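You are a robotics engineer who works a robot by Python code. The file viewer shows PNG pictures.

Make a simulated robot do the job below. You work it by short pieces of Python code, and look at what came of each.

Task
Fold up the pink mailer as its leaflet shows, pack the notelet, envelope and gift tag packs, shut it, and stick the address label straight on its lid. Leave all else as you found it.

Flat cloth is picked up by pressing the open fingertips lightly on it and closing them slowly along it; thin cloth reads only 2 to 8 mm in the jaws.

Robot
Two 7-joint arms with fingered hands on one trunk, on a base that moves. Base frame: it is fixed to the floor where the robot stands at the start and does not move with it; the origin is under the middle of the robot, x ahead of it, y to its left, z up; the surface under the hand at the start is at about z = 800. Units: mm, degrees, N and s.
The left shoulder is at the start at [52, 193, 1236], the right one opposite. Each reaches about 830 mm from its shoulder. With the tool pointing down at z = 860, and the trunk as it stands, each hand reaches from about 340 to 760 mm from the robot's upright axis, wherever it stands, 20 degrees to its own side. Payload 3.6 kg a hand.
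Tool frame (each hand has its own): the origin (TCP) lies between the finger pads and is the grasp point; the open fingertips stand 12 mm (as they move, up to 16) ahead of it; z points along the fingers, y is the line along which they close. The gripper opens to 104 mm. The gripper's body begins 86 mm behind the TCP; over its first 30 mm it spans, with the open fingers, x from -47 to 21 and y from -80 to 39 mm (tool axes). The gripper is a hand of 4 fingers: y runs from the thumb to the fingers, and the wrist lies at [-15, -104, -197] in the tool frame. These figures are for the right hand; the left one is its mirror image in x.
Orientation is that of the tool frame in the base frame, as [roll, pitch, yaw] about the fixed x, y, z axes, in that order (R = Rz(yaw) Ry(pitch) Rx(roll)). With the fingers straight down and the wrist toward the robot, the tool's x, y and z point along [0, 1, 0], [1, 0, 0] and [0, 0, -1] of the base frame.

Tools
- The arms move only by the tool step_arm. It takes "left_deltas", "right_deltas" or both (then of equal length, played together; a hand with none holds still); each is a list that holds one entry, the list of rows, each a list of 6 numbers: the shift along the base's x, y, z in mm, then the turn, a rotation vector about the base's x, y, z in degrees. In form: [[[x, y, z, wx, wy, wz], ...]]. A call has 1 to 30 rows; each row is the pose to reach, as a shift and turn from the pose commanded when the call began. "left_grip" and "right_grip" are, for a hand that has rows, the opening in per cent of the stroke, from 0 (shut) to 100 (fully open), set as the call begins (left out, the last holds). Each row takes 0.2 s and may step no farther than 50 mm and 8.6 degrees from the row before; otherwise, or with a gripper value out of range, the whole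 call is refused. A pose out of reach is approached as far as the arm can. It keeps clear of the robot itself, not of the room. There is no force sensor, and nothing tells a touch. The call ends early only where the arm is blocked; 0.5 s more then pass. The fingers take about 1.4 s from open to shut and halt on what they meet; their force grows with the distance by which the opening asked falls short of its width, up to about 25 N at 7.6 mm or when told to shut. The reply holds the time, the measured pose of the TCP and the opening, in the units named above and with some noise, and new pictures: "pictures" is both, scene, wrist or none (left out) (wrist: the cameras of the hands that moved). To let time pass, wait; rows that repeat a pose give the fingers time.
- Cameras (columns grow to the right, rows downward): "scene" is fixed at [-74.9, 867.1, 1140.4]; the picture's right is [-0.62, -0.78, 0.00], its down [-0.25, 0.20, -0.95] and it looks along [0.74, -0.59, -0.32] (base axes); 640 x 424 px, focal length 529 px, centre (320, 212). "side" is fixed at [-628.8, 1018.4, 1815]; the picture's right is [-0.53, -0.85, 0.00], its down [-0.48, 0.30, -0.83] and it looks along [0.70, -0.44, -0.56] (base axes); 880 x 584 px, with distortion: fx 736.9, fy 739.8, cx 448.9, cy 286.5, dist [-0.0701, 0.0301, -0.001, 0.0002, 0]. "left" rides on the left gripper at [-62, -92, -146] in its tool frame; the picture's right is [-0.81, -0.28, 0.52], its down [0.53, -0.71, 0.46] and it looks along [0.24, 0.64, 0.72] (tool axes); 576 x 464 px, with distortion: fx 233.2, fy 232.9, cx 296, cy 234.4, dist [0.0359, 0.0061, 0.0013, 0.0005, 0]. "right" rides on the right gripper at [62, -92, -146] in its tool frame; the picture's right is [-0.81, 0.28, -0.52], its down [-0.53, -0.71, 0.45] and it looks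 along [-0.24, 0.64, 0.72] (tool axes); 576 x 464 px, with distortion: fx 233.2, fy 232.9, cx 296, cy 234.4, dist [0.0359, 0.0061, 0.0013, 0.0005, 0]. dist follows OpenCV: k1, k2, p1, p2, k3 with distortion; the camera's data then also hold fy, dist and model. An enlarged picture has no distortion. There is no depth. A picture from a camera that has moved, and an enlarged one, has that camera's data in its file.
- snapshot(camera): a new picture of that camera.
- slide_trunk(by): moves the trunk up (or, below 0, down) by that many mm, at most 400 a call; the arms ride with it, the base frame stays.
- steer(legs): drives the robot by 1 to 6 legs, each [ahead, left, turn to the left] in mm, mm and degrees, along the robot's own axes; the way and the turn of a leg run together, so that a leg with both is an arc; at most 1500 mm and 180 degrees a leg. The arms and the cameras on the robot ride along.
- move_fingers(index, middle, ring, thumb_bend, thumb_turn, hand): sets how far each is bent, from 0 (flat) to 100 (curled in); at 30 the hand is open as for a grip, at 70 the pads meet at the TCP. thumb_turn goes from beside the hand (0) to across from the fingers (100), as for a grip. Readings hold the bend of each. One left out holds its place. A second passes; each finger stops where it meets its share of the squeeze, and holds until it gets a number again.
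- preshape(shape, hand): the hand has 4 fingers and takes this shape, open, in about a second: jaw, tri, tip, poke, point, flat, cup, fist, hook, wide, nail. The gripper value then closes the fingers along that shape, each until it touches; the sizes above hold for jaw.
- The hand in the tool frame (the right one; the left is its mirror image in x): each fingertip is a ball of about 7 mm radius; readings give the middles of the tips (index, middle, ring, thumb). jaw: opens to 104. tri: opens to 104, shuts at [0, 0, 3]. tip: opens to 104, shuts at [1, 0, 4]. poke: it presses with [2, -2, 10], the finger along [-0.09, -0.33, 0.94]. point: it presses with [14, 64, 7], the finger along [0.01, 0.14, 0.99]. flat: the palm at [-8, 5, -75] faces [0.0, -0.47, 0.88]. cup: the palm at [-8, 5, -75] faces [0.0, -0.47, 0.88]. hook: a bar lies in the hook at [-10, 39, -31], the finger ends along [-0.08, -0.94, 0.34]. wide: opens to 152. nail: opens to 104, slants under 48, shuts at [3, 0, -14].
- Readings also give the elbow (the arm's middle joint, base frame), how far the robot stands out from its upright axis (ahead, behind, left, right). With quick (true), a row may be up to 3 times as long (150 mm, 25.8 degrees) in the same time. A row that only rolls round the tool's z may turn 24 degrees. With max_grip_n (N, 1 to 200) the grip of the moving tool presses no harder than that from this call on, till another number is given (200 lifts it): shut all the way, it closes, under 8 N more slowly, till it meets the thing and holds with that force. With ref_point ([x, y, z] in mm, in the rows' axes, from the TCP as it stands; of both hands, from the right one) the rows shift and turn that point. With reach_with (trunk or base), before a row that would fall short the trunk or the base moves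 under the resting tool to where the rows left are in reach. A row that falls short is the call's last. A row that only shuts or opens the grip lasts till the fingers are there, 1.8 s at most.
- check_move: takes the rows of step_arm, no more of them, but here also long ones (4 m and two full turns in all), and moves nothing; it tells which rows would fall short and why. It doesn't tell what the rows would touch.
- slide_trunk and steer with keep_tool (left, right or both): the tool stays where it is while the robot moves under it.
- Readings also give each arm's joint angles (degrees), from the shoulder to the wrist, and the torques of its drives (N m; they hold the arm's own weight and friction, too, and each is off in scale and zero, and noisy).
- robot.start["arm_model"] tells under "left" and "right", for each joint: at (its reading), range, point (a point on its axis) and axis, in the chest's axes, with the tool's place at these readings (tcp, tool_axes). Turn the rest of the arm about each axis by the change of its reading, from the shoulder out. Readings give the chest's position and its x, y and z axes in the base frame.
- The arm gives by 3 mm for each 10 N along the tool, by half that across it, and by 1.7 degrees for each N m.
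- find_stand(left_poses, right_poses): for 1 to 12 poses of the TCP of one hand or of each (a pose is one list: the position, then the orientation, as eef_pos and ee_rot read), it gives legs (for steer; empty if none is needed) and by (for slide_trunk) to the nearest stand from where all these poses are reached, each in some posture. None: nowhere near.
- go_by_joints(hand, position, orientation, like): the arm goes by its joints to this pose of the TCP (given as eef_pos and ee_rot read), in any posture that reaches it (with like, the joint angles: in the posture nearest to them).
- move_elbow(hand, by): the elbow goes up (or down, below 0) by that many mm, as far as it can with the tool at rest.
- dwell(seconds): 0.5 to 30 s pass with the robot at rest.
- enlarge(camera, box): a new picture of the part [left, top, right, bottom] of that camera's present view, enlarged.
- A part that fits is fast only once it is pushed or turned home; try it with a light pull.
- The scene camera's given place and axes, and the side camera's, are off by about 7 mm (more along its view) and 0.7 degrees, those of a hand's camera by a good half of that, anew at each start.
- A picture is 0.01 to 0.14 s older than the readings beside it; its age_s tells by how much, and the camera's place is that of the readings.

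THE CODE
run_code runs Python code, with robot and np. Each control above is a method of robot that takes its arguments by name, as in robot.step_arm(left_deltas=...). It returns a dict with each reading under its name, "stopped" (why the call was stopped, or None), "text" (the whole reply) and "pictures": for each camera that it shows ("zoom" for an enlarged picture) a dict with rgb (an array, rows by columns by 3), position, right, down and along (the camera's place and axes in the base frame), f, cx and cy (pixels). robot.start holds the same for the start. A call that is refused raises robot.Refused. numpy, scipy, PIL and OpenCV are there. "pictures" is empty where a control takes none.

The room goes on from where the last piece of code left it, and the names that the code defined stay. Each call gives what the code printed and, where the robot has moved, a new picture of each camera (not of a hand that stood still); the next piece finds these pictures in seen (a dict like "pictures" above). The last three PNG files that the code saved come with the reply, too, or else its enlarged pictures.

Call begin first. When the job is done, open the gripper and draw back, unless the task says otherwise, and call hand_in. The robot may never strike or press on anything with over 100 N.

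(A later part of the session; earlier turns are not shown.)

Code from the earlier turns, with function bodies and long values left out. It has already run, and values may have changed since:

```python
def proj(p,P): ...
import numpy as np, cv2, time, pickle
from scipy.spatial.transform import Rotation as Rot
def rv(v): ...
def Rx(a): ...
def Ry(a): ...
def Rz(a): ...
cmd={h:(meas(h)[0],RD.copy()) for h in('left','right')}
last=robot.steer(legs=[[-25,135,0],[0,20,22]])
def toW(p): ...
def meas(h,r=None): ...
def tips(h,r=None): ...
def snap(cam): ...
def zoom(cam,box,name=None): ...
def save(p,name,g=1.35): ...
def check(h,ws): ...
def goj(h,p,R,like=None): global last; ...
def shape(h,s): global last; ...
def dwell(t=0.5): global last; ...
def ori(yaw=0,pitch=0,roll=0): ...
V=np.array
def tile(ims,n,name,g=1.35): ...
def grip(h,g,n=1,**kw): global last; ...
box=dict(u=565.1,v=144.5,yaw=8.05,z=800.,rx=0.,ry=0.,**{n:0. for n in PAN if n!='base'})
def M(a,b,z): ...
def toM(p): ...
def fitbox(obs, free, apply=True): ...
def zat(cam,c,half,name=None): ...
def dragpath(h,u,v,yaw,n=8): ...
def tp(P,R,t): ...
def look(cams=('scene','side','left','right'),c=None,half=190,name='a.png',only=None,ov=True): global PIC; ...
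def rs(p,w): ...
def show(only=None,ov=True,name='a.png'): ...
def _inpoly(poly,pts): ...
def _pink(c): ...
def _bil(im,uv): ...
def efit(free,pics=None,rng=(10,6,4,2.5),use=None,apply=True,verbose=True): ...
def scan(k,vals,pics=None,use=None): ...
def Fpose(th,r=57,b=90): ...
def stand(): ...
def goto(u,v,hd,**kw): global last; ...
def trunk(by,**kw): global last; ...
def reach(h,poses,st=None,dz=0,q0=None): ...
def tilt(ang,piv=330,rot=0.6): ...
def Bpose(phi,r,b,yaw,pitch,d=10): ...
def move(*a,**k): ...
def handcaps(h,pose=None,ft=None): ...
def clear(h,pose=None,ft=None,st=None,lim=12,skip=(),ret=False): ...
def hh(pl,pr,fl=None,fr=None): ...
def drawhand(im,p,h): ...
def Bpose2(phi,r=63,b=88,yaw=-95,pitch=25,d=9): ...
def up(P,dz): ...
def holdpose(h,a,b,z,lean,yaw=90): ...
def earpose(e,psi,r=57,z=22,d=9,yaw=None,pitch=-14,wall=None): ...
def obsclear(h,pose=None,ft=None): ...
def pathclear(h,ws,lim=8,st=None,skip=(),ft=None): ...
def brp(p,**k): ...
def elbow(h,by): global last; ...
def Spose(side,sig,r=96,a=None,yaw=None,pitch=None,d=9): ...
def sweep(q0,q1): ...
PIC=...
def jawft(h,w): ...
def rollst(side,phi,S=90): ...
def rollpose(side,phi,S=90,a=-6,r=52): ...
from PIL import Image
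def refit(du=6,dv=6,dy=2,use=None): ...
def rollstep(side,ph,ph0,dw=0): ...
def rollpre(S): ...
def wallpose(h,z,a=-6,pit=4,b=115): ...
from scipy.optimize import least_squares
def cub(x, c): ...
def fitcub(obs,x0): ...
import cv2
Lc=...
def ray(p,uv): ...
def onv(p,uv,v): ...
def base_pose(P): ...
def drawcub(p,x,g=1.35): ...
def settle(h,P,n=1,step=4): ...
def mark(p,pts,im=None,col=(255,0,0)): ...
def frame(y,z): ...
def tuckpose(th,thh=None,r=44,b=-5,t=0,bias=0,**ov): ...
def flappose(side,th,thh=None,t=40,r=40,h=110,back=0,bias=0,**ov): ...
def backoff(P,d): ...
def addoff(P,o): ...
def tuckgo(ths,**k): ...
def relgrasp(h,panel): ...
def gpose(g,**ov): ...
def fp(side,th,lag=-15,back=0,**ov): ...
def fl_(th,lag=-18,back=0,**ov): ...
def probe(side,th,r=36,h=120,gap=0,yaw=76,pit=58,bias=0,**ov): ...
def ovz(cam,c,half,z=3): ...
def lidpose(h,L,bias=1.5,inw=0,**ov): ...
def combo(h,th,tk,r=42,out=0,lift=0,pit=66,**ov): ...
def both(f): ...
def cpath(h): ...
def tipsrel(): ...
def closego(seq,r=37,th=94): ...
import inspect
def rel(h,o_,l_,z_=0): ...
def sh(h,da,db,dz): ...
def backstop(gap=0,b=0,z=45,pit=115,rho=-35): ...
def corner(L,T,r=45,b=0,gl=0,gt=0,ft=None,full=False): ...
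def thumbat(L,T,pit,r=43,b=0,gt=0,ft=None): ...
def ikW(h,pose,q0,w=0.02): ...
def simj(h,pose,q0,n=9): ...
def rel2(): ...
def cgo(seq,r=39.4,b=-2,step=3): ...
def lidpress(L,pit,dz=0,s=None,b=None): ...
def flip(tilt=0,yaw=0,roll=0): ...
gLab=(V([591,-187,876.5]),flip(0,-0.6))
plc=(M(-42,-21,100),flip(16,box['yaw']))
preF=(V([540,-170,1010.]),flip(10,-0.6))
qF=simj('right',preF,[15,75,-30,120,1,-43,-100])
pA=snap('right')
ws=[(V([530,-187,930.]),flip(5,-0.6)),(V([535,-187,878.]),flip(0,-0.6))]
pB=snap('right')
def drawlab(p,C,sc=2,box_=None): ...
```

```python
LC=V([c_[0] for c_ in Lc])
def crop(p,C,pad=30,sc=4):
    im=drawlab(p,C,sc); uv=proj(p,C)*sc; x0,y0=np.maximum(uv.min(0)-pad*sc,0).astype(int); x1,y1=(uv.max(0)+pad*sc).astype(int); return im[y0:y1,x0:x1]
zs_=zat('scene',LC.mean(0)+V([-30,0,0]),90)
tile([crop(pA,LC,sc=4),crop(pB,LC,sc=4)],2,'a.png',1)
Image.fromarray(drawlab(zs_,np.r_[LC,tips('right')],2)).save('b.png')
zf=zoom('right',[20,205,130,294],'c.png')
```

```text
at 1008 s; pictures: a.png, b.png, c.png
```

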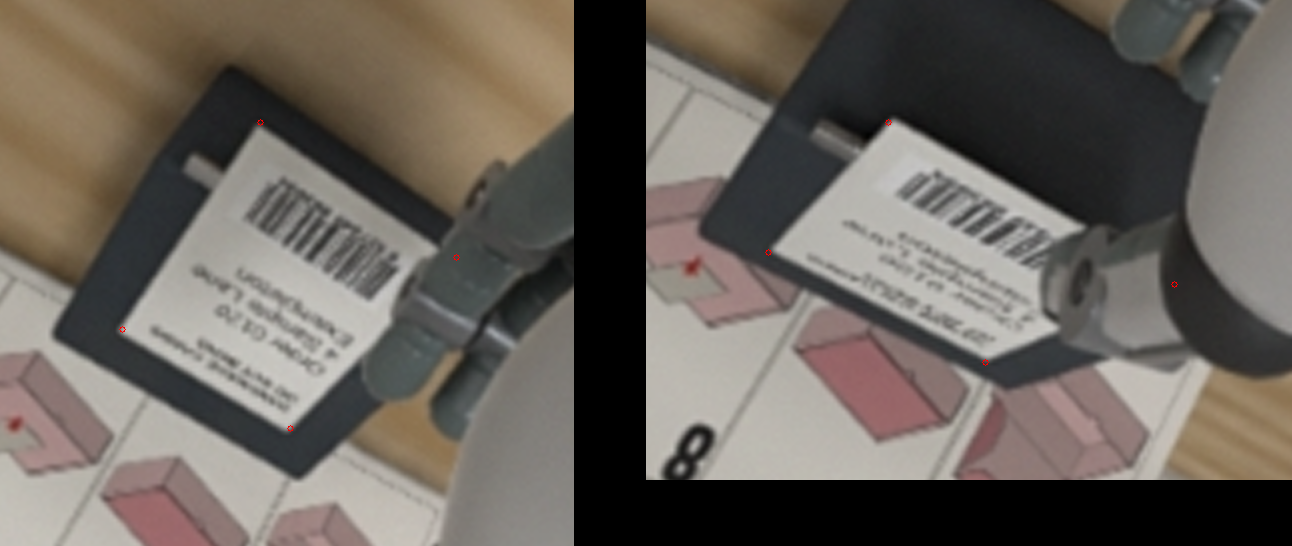

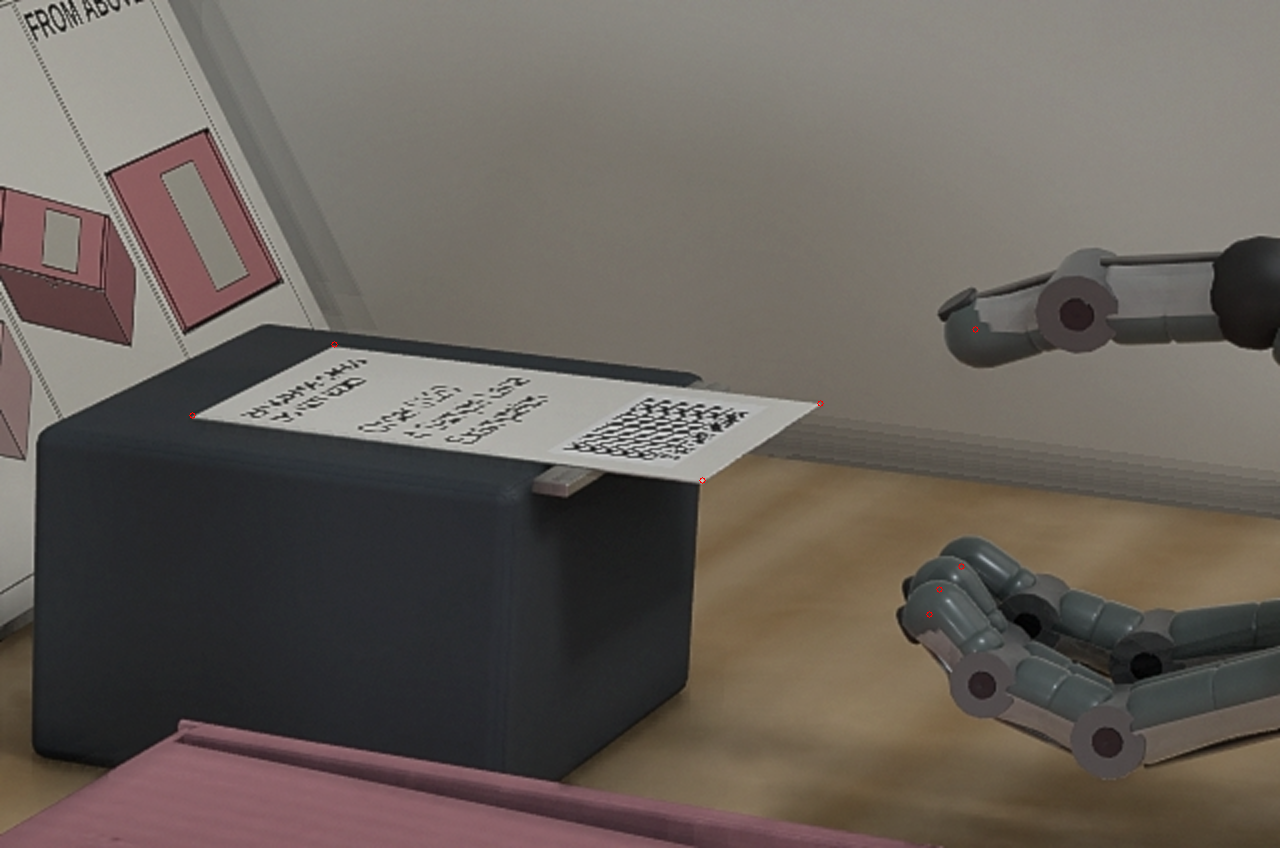

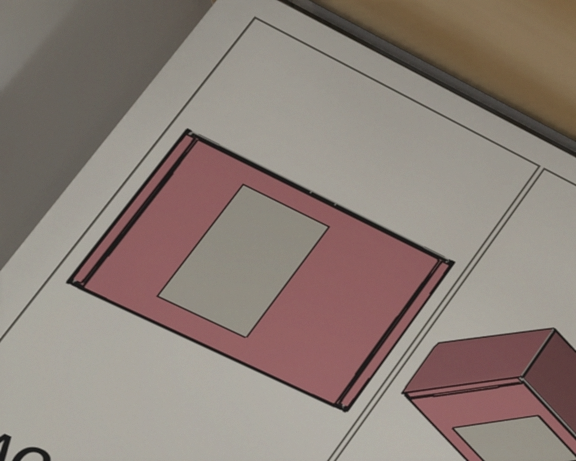

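```python
Hm=cv2.getPerspectiveTransform(np.float32([(187,130),(454,263),(346,410),(67,282)]),np.float32([(-78,-120.5),(-78,120.5),(78,120.5),(78,-120.5)]))
lab_=cv2.perspectiveTransform(np.float32([[(243,184),(329,227),(246,337),(157,296)]]),Hm)[0]; print(lab_.round(1),lab_.mean(0))
grip('right',18,2)
gLab=(V([591.0,-187.5,876.0]),flip(0,-0.6))
move(right=[(gLab[0]+V([-20,0,0]),gLab[1]),gLab],step=8,hold=3)
print(tips('right').round(1))
zs_=zat('scene',LC.mean(0)+V([-40,0,0]),80); Image.fromarray(drawlab(zs_,np.r_[LC,tips('right')],2)).save('b.png')
```

```text
[[-58.1 -59.2]
 [-57.7  17.6]
 [ 57.3  17.8]
 [ 57.6 -58.7]] [ -0.2 -20.6]
right grip 18 w 18.4 [63.0, 63.0, 63.0, 62.0, 100.0] [[6.5, 15.8, 4.2], [-11.2, 15.8, 3.6], [-27.4, 17.2, -0.2], [0.2, -16.8, 2.4]]
right at [ 591.1 -187.6  876.4] err [ 0.1 -0.1  0.4] [-0.2  0.1 -0. ] w 18.3 J [  36   56  -40  100   10  -37 -124]
[[ 595.2 -194.2  860.6]
 [ 595.6 -176.3  859.5]
 [ 591.2 -160.3  859.1]
 [ 594.4 -188.   894. ]]
at 1014 s; pictures: scene, right, side, b.png
```

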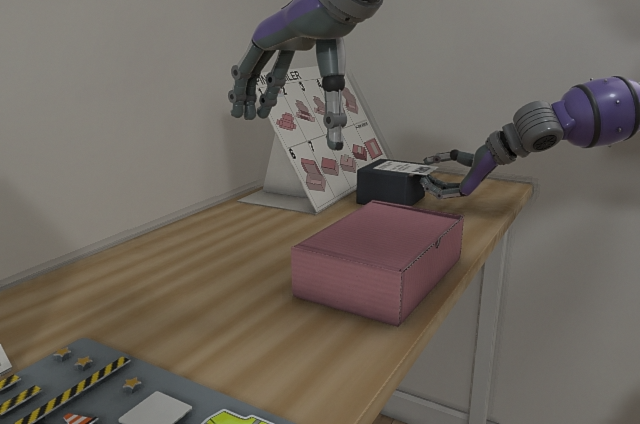

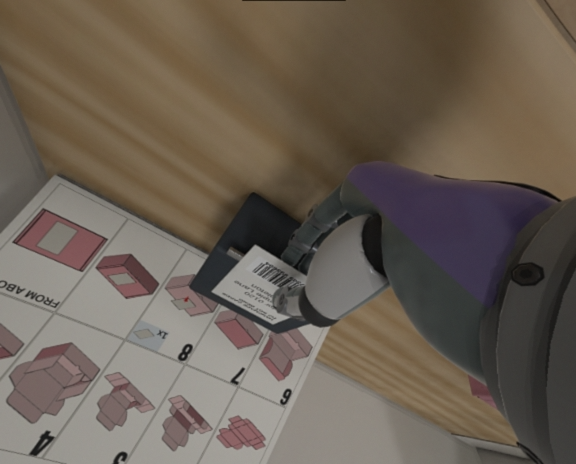

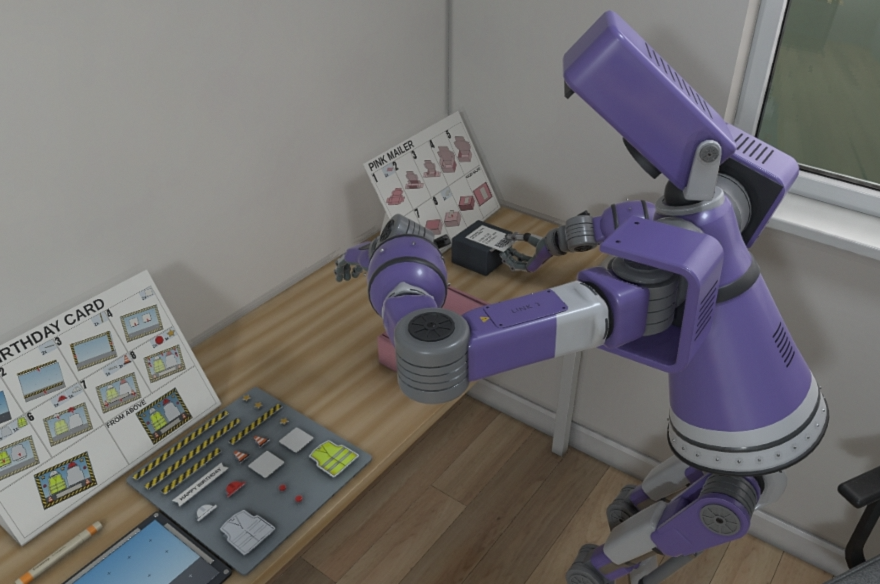

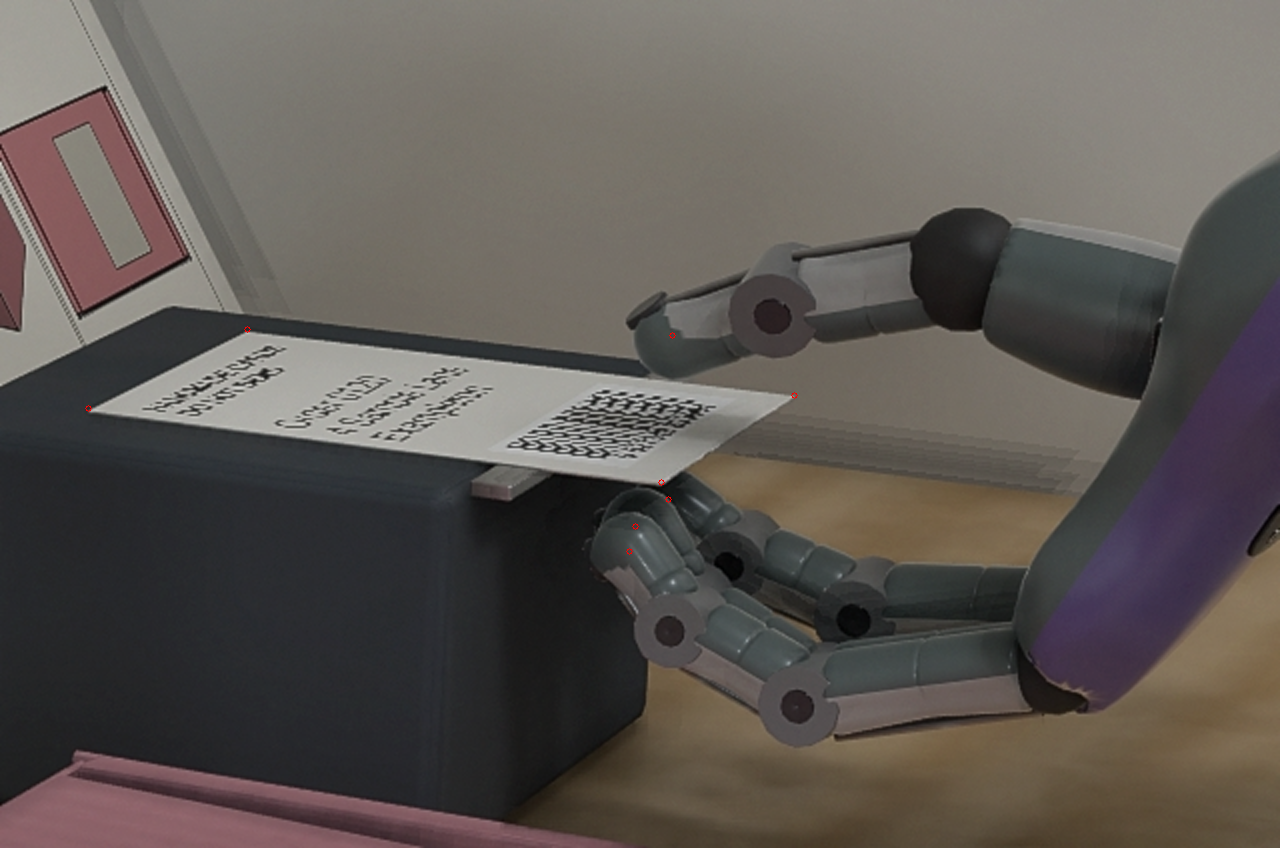

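```python
grip('right',0,6,max_grip_n=10); dwell(0.8)
print(tips('right').round(1))
zs_=zat('scene',LC.mean(0)+V([-40,0,0]),80); Image.fromarray(drawlab(zs_,np.r_[LC,tips('right')],2)).save('b.png')
pB=snap('right'); Image.fromarray(crop(pB,LC,sc=5)).save('a.png')
```

```text
right grip 0 w 0.0 [70.0, 71.0, 72.0, 70.0, 100.0] [[5.2, 2.4, 4.1], [-11.3, 2.9, 3.2], [-27.8, 0.1, -1.2], [-0.3, -7.7, 3.5]]
[[ 595.  -192.9  873.9]
 [ 594.3 -176.4  873.4]
 [ 590.  -159.9  876.1]
 [ 594.5 -187.4  884. ]]
at 1020 s; pictures: scene, right, side, b.png, a.png
```

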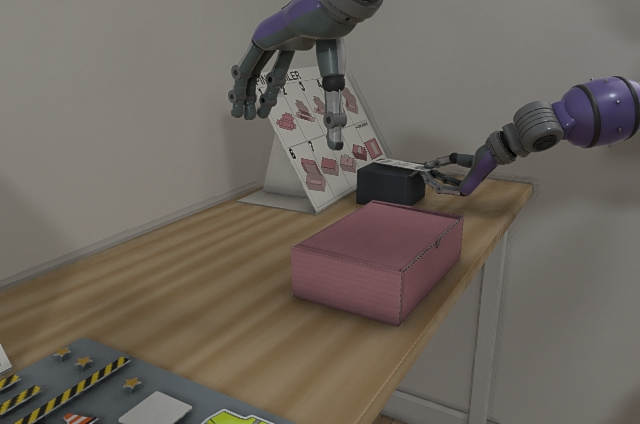

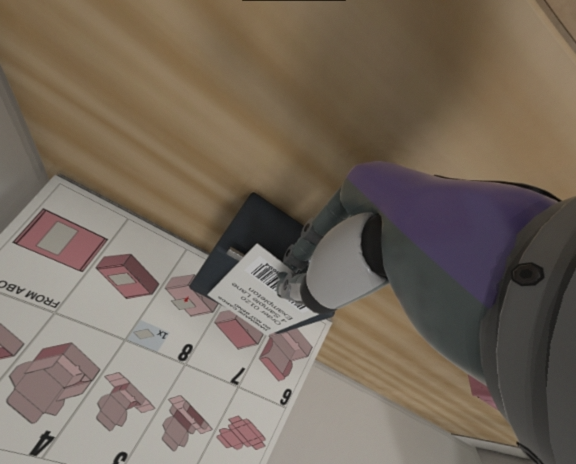

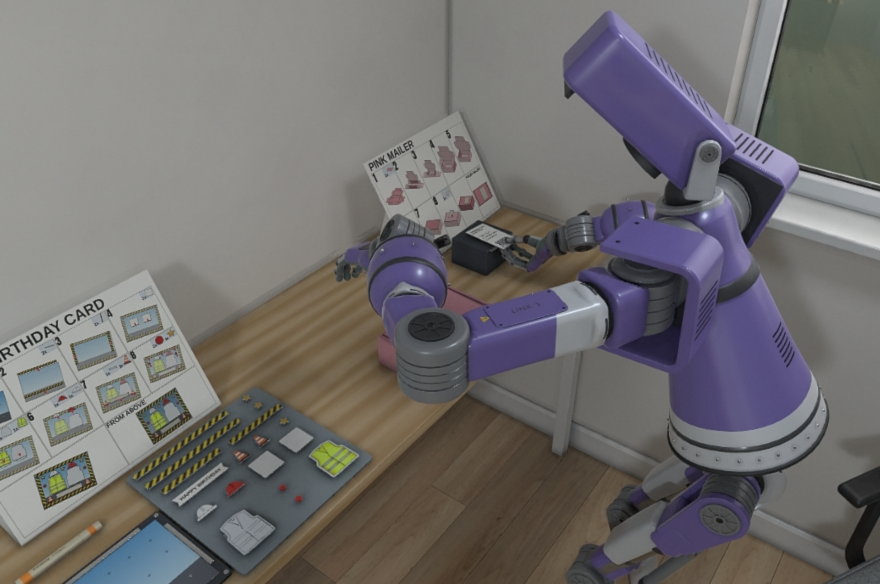

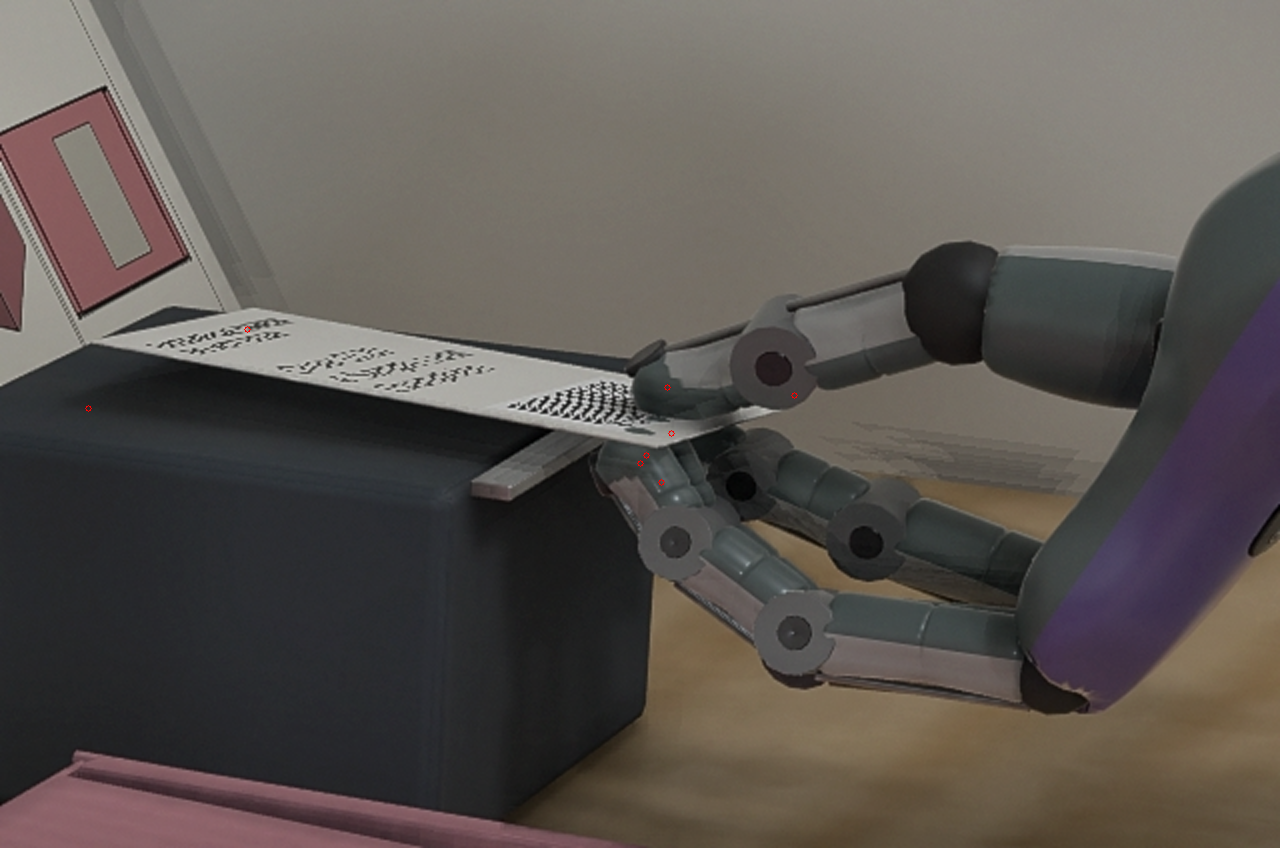

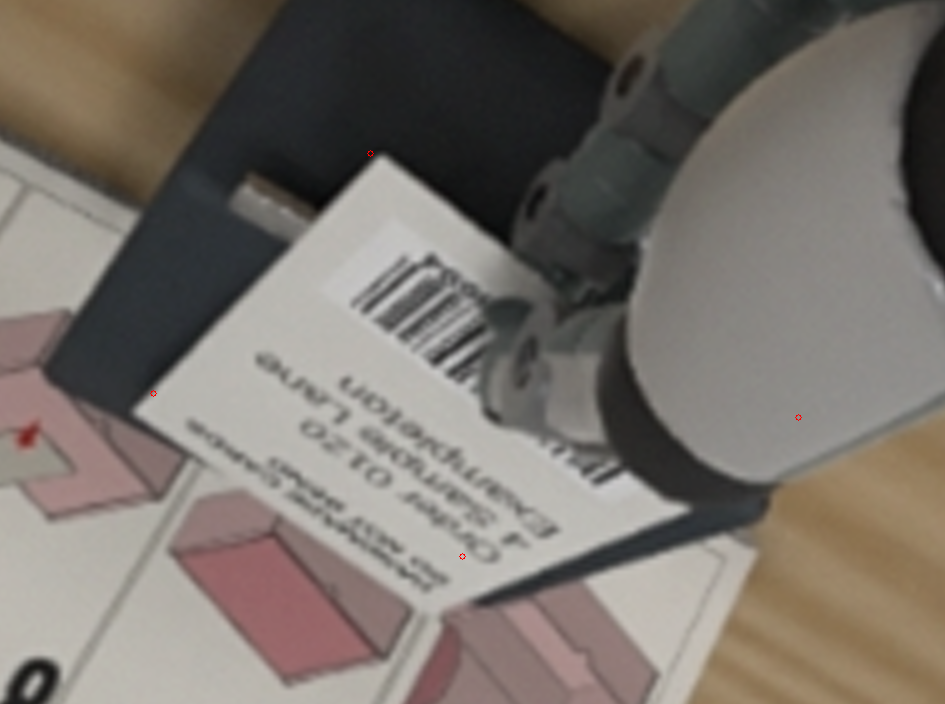

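```python
P_,R_=cmd['right']
move(right=[(P_+V([-3,0,15]),R_),(P_+V([-25,0,55]),R_)],step=6,hold=1)
move(right=[(V([545,-60,945.]),flip(5,-1))],step=15,hold=3)
print(last['right_fingertips'])
pB=snap('right'); P_,R_=meas('right'); cen=P_+R_@V([0,-5,48])
zs_=zat('scene',cen,90); zd_=zat('side',cen,90)
uv=proj(pB,cen)[0]; zr_=zoom('right',[uv[0]-90,uv[1]-80,uv[0]+90,uv[1]+65],'a.png')
save(zs_,'b.png'); save(zd_,'c.png')
```

```text
right at [ 564.7 -186.7  931. ] err [-1.3  0.8  0. ] [-0.3  0.1  0.1] w 0.0 J [  33   64  -35  113   14  -44 -121]
right at [545.3 -60.9 947. ] err [ 0.3 -0.9  2. ] [-0.  -0.1  0.1] w 0.0 J [  42   48  -43  124    9  -72 -122]
[[4.9, 3.7, 3.0], [-11.3, 2.9, 3.2], [-26.9, -0.7, 1.1], [-0.1, -7.6, 2.6]]
at 1027 s; pictures: scene, right, side, a.png, b.png, c.png
```

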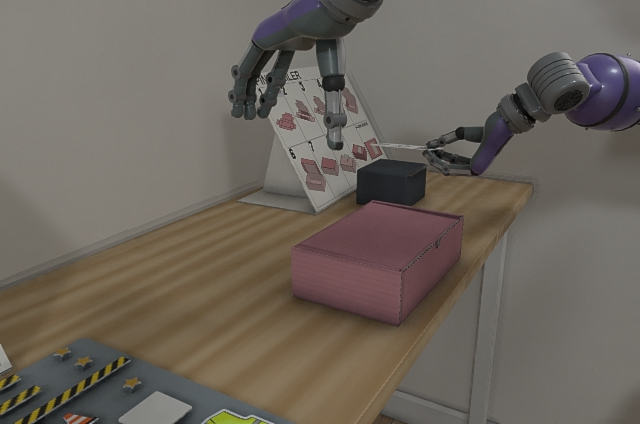

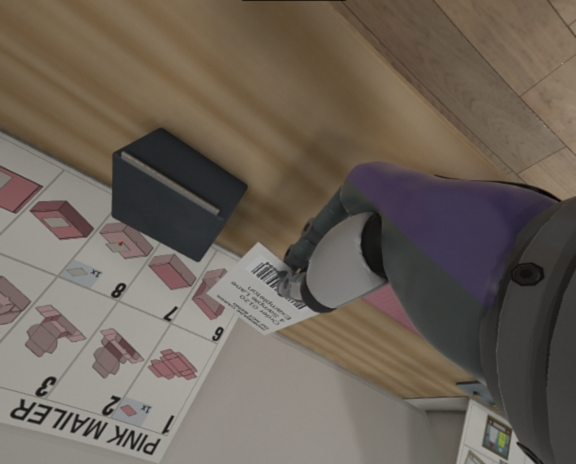

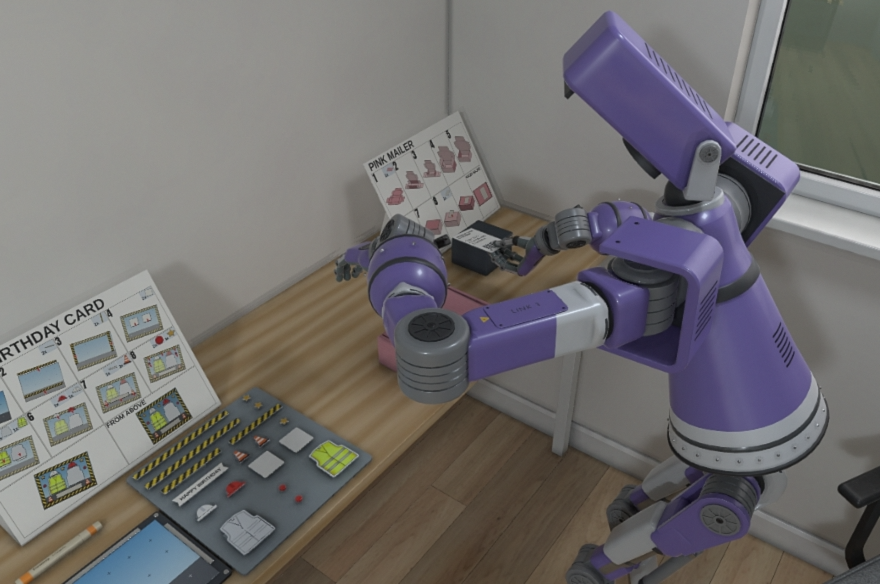

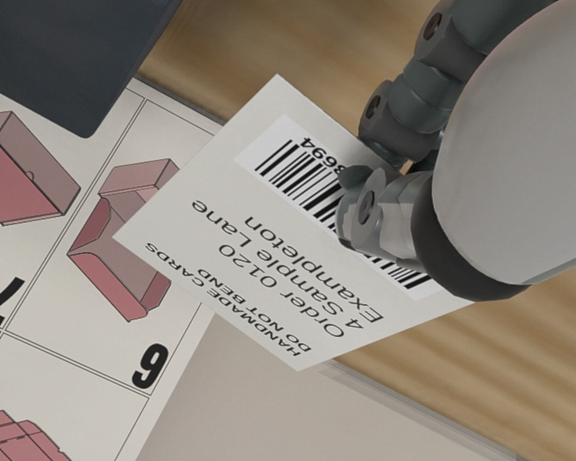

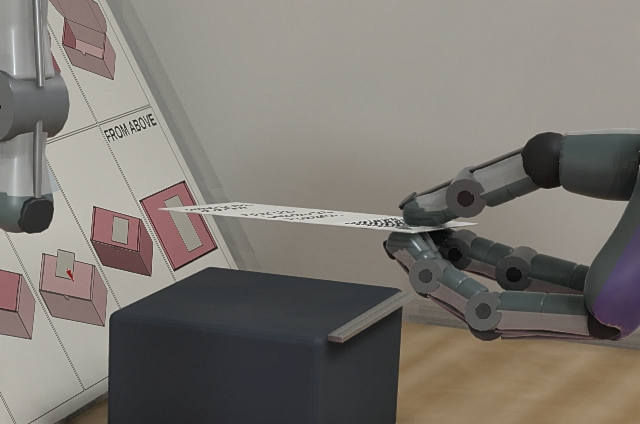

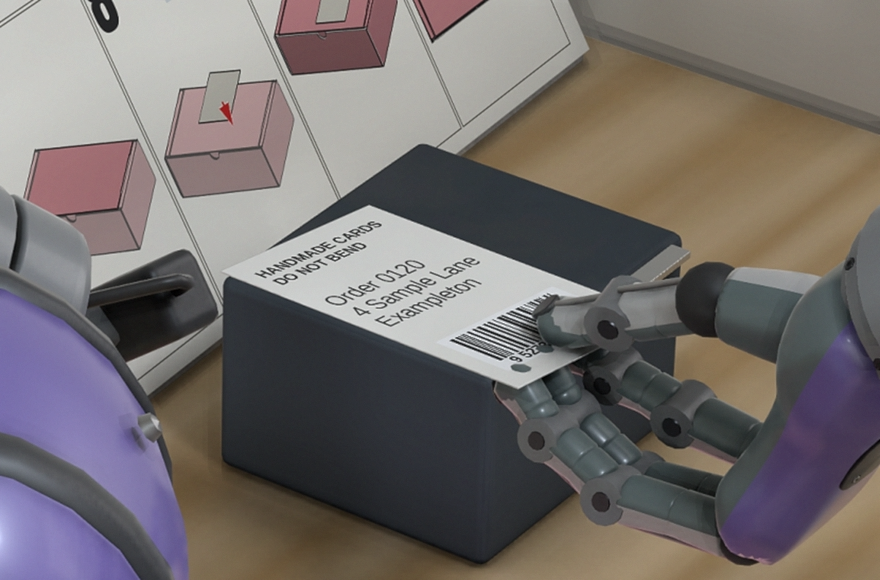

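```python
LP={'FL':(57,38,0),'FR':(57,-38,0),'NR':(-57,-38,0),'NL':(-57,38,0)}
def fitlab(obs,c0,R0=np.eye(3),planar=False):
    def un(x): return c0+x[:3],rv(x[3:])@R0
    def f(x):
        c_,R_=un(x); o_=[]
        for p,k,uv,w in obs:
            X_=c_+R_@V(LP[k],float); d_=(X_-p['position'])@p['along']
            o_.append(w*(proj(p,X_)[0]-V(uv))*d_/p['f'])
        return np.concatenate(o_+[1e-3*x])
    s=least_squares(f,np.zeros(6)); print('res mm',s.fun[:-6].round(1)); return un(s.x)
obs_=[(zr_,'NR',(277,73),1),(zr_,'FR',(112,237),1),(zr_,'FL',(297,372),1),
      (zs_,'FL',(158,209),.5),(zs_,'FR',(248,204),.5),(zs_,'NL',(412,232),.5),(zs_,'NR',(478,224),.5),
      (zd_,'FL',(222,273),.5),(zd_,'FR',(371,205),.5),(zd_,'NL',(518,389),.5)]
cL,RL=fitlab(obs_,cen)
P_,R_=meas('right'); Pc_,Rc_=cmd['right']
print(cL,Rot.from_matrix(RL).as_euler('xyz',degrees=True))
labT=(R_.T@(cL-P_),R_.T@RL); print(labT)
print('tips in label frame',((tips('right')-cL)@RL).round(1))
```

```text
res mm [ 0.6 -0.2 -0.4 -0.5  0.4 -0.3  0.2 -0.3 -2.1 -0.8  0.2 -0.2  0.6 -0.4 -0.1 -0.3  0.1 -0.1 -0.  -0.1]
[592.6 -60.6 947.6] [ 7.2  1.4 -4. ]
(array([-1. , -4.6, 47.1]), array([[ 0.1, -1. ,  0.1],
       [-0.1, -0.1, -1. ],
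       [ 1. ,  0. , -0.1]]))
tips in label frame [[-44.1  -9.   -4.5]
 [-44.8   7.2  -5.8]
 [-47.5  23.   -4.1]
 [-44.1  -2.5   6.1]]
at 1027 s; pictures: none, as the robot has not moved
```

```python
shape('left','poke'); dwell(1.0); ftP=V(last['left_fingertips'],float); print(ftP)
ZL=72.7
def labpose(tau,lift=0,da=0,db=0,dy=0):
    R=Rz(box['yaw']+dy)@Ry(tau); far=M(56.8+da,-20.8+db,ZL+0.4+lift); return far-R@V([57,0,0.]),R
def handfor(lp):
    R=lp[1]@labT[1].T; return (lp[0]-R@labT[0],R)
def pokeat(a,b,z,yaw=-60,pit=12):
    R=Rz(box['yaw'])@ori(yaw,pit,0); return (M(a,b,z)-R@ftP[0],R)
for tau in(18,20,22,24):
    H_=handfor(labpose(tau)); print(tau,toM(H_[0]).round(1),clear('right',H_,lim=14),hh(pokeat(53,-21,82),H_))
H_=handfor(labpose(21))
wsR=[(M(-35,-120,150),handfor(labpose(12))[1]),handfor(labpose(21,lift=30)),H_]
print(check('right',wsR)); print(check('left',[pokeat(53,30,180),pokeat(53,-21,82)]))
reach('left',[pokeat(53,-21,82)])
```

```text
left poke [70.0, 90.0, 92.0, 100.0, 90.0] [[-2.2, 1.8, 4.2], [9.4, -3.6, -42.0], [25.0, -7.7, -49.5], [-13.7, 0.1, -38.2]]
[[ -2.1   1.4   3.2]
 [  8.6  -3.8 -46.4]
 [ 24.5  -6.7 -55. ]
 [ -6.4  -2.7 -40.9]]
18 [-42.7 -24.6 104.1] F-m2:12 F-m1:12 Lid-m2:14 ('cam', 'flange', 53)
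20 [-41.5 -24.6 107.5]  ('cam', 'flange', 50)
22 [-40.3 -24.6 110.9]  ('cam', 'flange', 46)
24 [-38.9 -24.6 114.3]  ('cam', 'flange', 43)
every row is in reach
right fingertips at the last pose, as now bent (base frame): [[409.0, 316.0, 906.0], [400.0, 332.0, 904.0], [391.0, 346.0, 906.0], [409.0, 324.0, 915.0]]
every row is in reach
left fingertips at the last pose, as now bent (base frame): [[491.0, 358.0, 881.0], [487.0, 376.0, 929.0], [493.0, 392.0, 936.0], [479.0, 363.0, 923.0]]
left tcp [590.3 147.4 884.8] err 0.0 [ 84  30 -80  78  87 -35 -26] elbow [ 327.1  472.6 1111.6] wrist [ 536.9  281.  1056.2]
at 1032 s; pictures: scene, left, side
```

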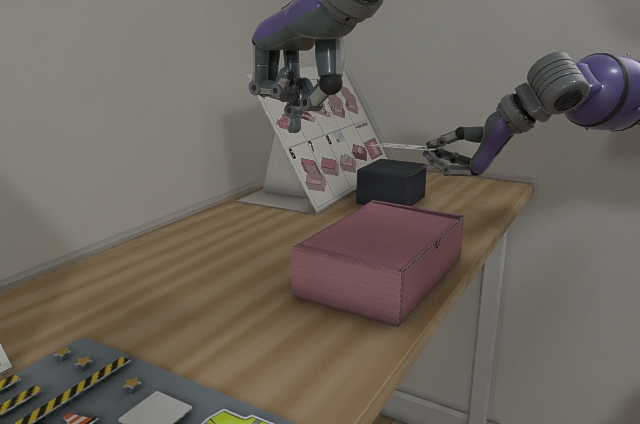

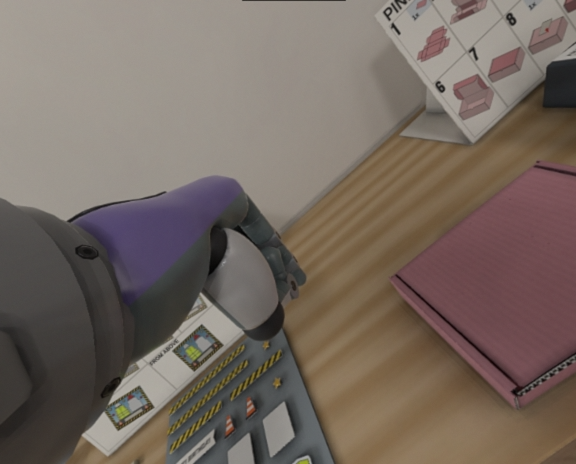

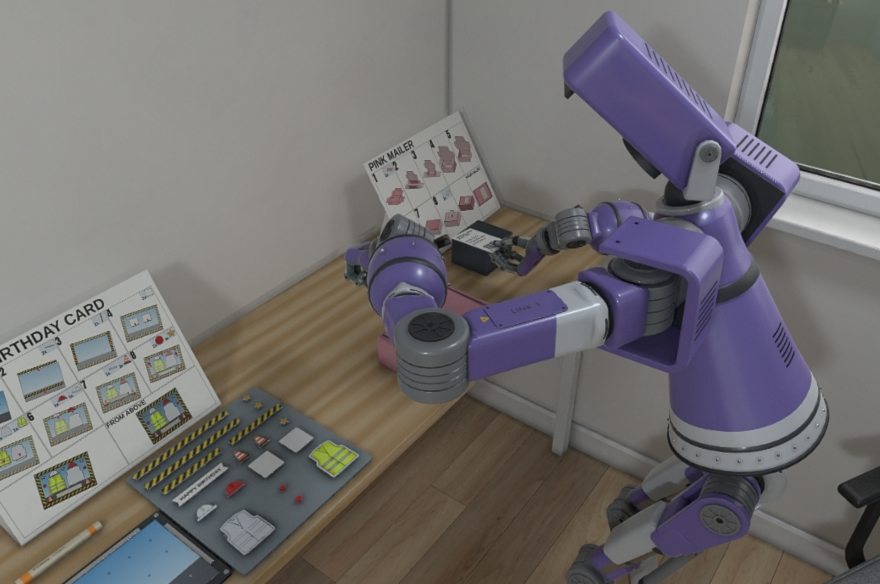

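```python
move(left=[pokeat(53,40,190)],step=25,ast=7,hold=3)
look(c=M(0,0,60),half=150,ov=False); efit(['u','v','yaw']); efit(['u','v','yaw'],pics=[PIC['left']],apply=False); show(name='c.png')
wsR=[(M(-35,-120,150),handfor(labpose(12))[1]),handfor(labpose(19,lift=35)),handfor(labpose(19,lift=18))]
print([hh(meas('left'),P_) for P_ in wsR])
move(right=wsR,step=15,hold=3)
P_,R_=meas('right'); cen=P_+R_@labT[0]; RL=R_@labT[1]; CC=V([cen+RL@V(LP[k],float) for k in LP])
pB=snap('right'); pL=snap('left'); zs_=zat('scene',M(0,-21,90),110)
tile([crop(pB,CC,40,3),crop(pL,CC,50,3)],2,'a.png',1); Image.fromarray(drawlab(zs_,CC,2)).save('b.png')
```

```text
left at [594.  208.4 990.6] err [ 1.3  0.  -2.2] [-0.  -0.1 -0. ] w 0.0 J [100  42 -87  87 102 -39 -27]
{'u': 537.4, 'v': 166.8, 'yaw': -2.4} {'F': '34/36', 'B': '4/6', 'Lid': '3/3', 'FL': '1/4', 'BL': '2/2', 'SL': '40/44', 'TL': '3/5', 'SR': '10/13', 'IL': '1/1', 'TR': '2/2', 'IR': '2/2'}
{'u': 538.7, 'v': 166.7, 'yaw': -3.1} {'Lid': '1/1', 'TR': '1/1', 'IR': '2/2'}
[('i3', 'r3', 155), ('i3', 'r3', 104), ('cam', 'wrist', 110)]
right at [492.7 144.9 924.8] err [-1.6  0.9  1. ] [-0.   0.1 -0.3] w 0.0 J [  57   12  -62  113    9 -108 -121]
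at 1038 s; pictures: scene, right, left, side, c.png, a.png, b.png
```

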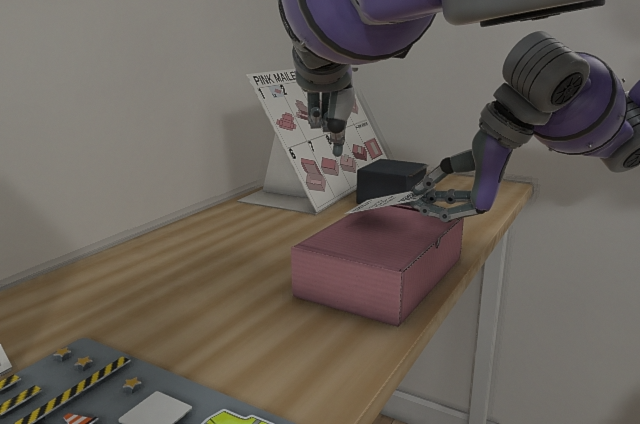

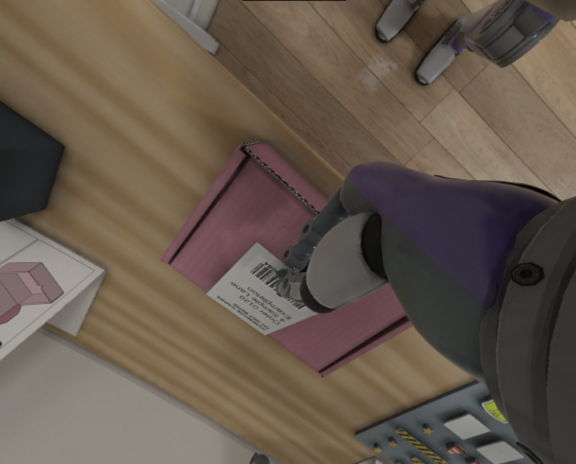

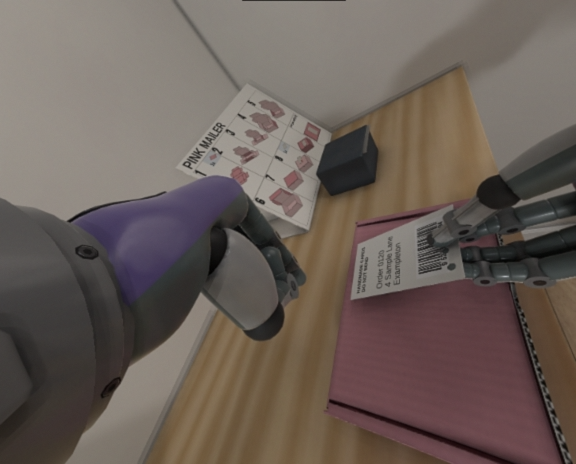

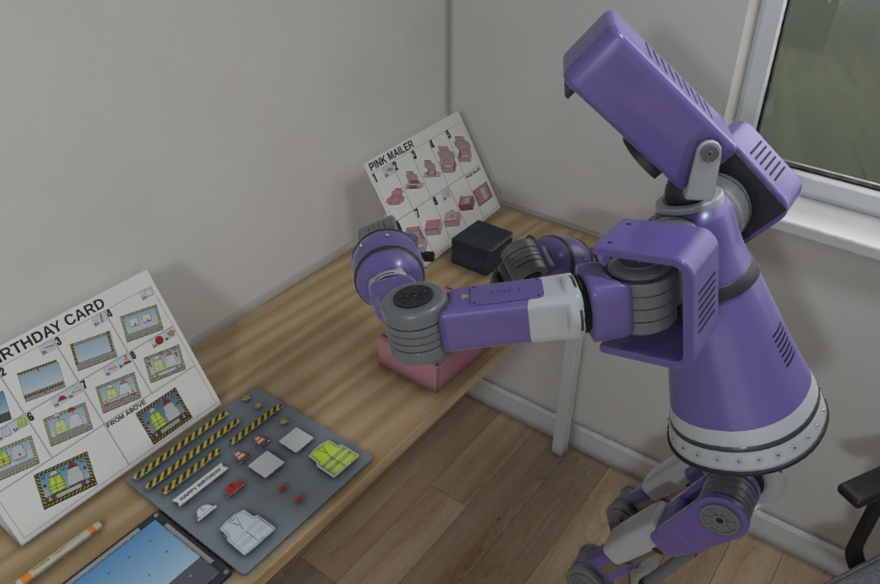

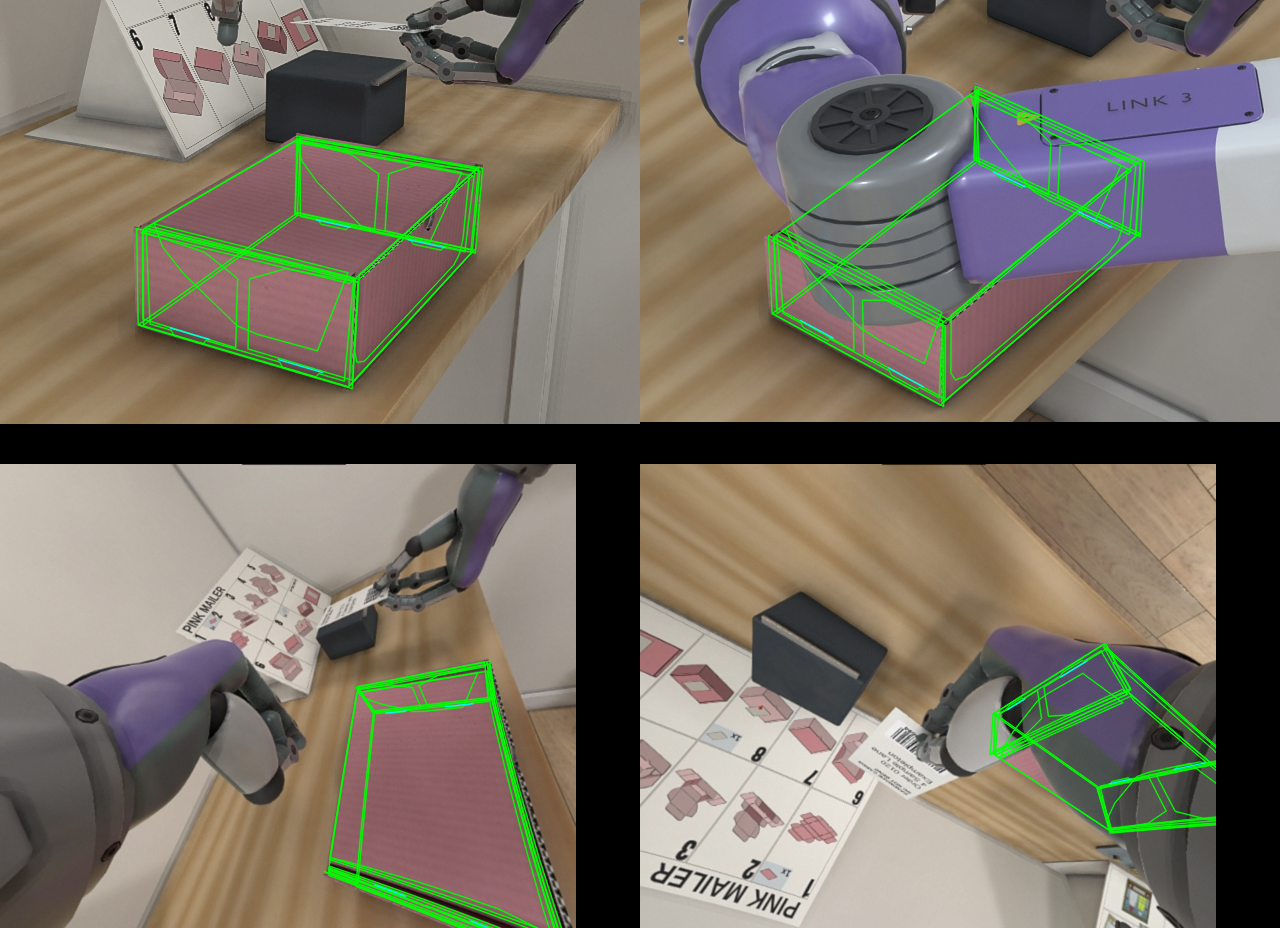

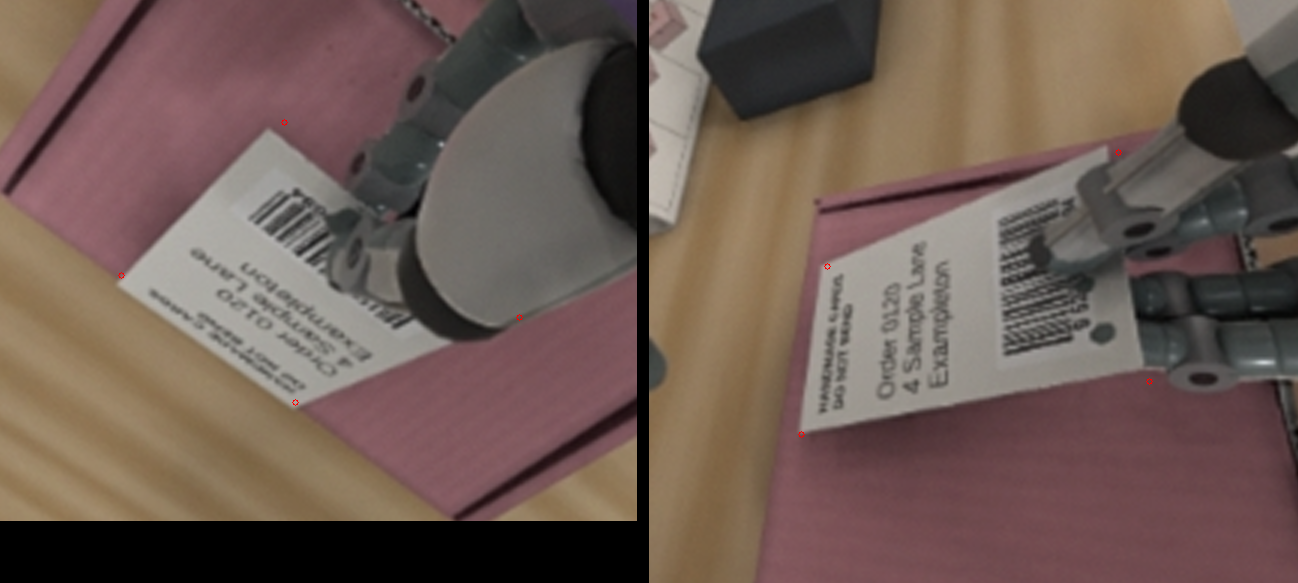

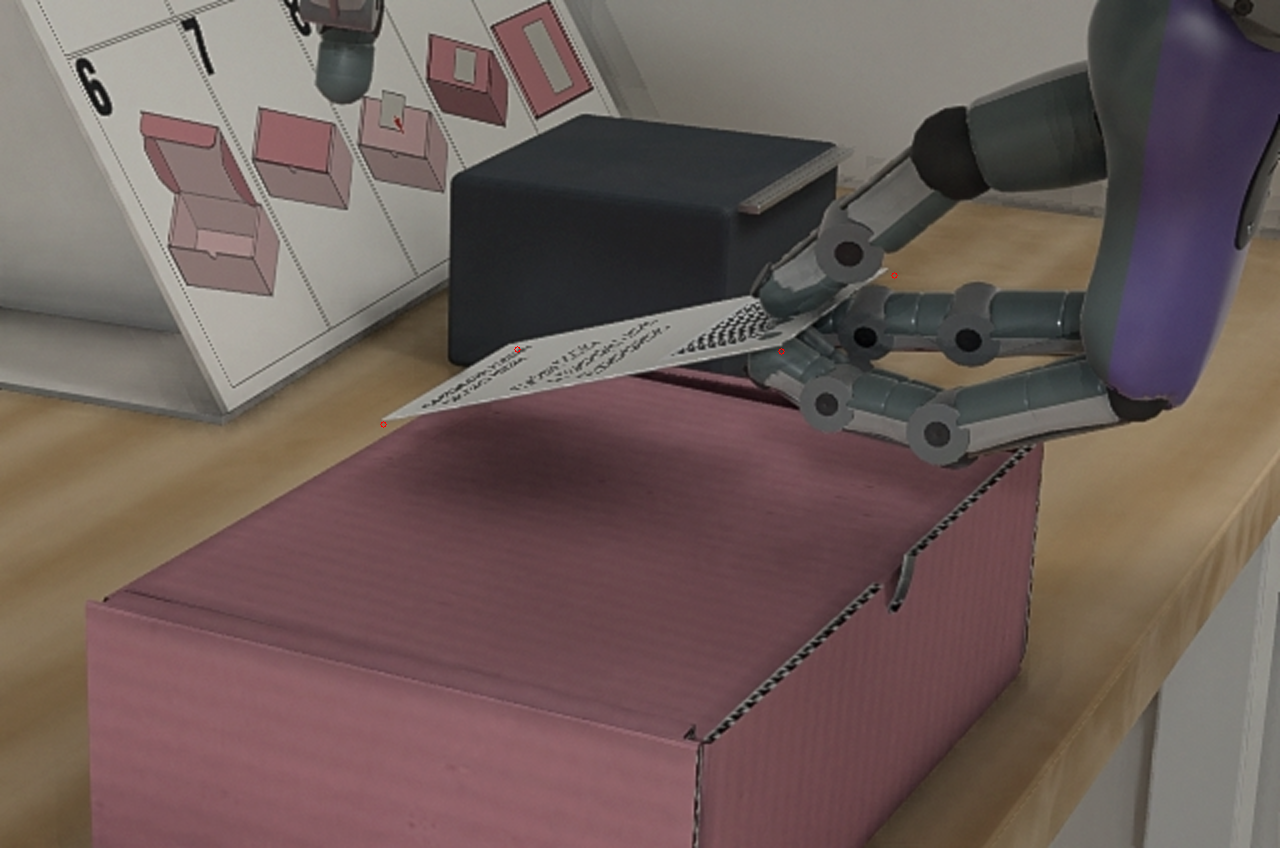

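```python
zr_=zoom('right',[140,130,450,380],'a.png'); zl_=zoom('left',[290,195,576,425],'b.png'); zs_=zat('scene',M(0,-10,70),125,'c.png')
for n_ in 'abc':
    im=Image.open(n_+'.png'); im=im.resize((im.width*2,im.height*2),Image.BICUBIC); Image.fromarray(np.clip(np.asarray(im)*1.25,0,255).astype(np.uint8)).save(n_+'.png')
BC={'BL':(78,120.5,74.5),'BR':(78,-120.5,74.5),'FLb':(-78,120.5,74.5),'FRb':(-78,-120.5,74.5)}
for p_ in(zr_,zl_,zs_): print({k:(proj(p_,M(*v))[0]*2+.5).round().tolist() for k,v in BC.items()})
```

```text
{'BL': [673.0, 913.0], 'BR': [65.0, 474.0], 'FLb': [1077.0, 679.0], 'FRb': [364.0, 37.0]}
{'BL': [149.0, 869.0], 'BR': [287.0, 101.0], 'FLb': [1105.0, 1208.0], 'FRb': [814.0, -7.0]}
{'BL': [171.0, 501.0], 'BR': [572.0, 274.0], 'FLb': [708.0, 629.0], 'FRb': [1019.0, 349.0]}
at 1038 s; pictures: a.png, b.png, c.png
```

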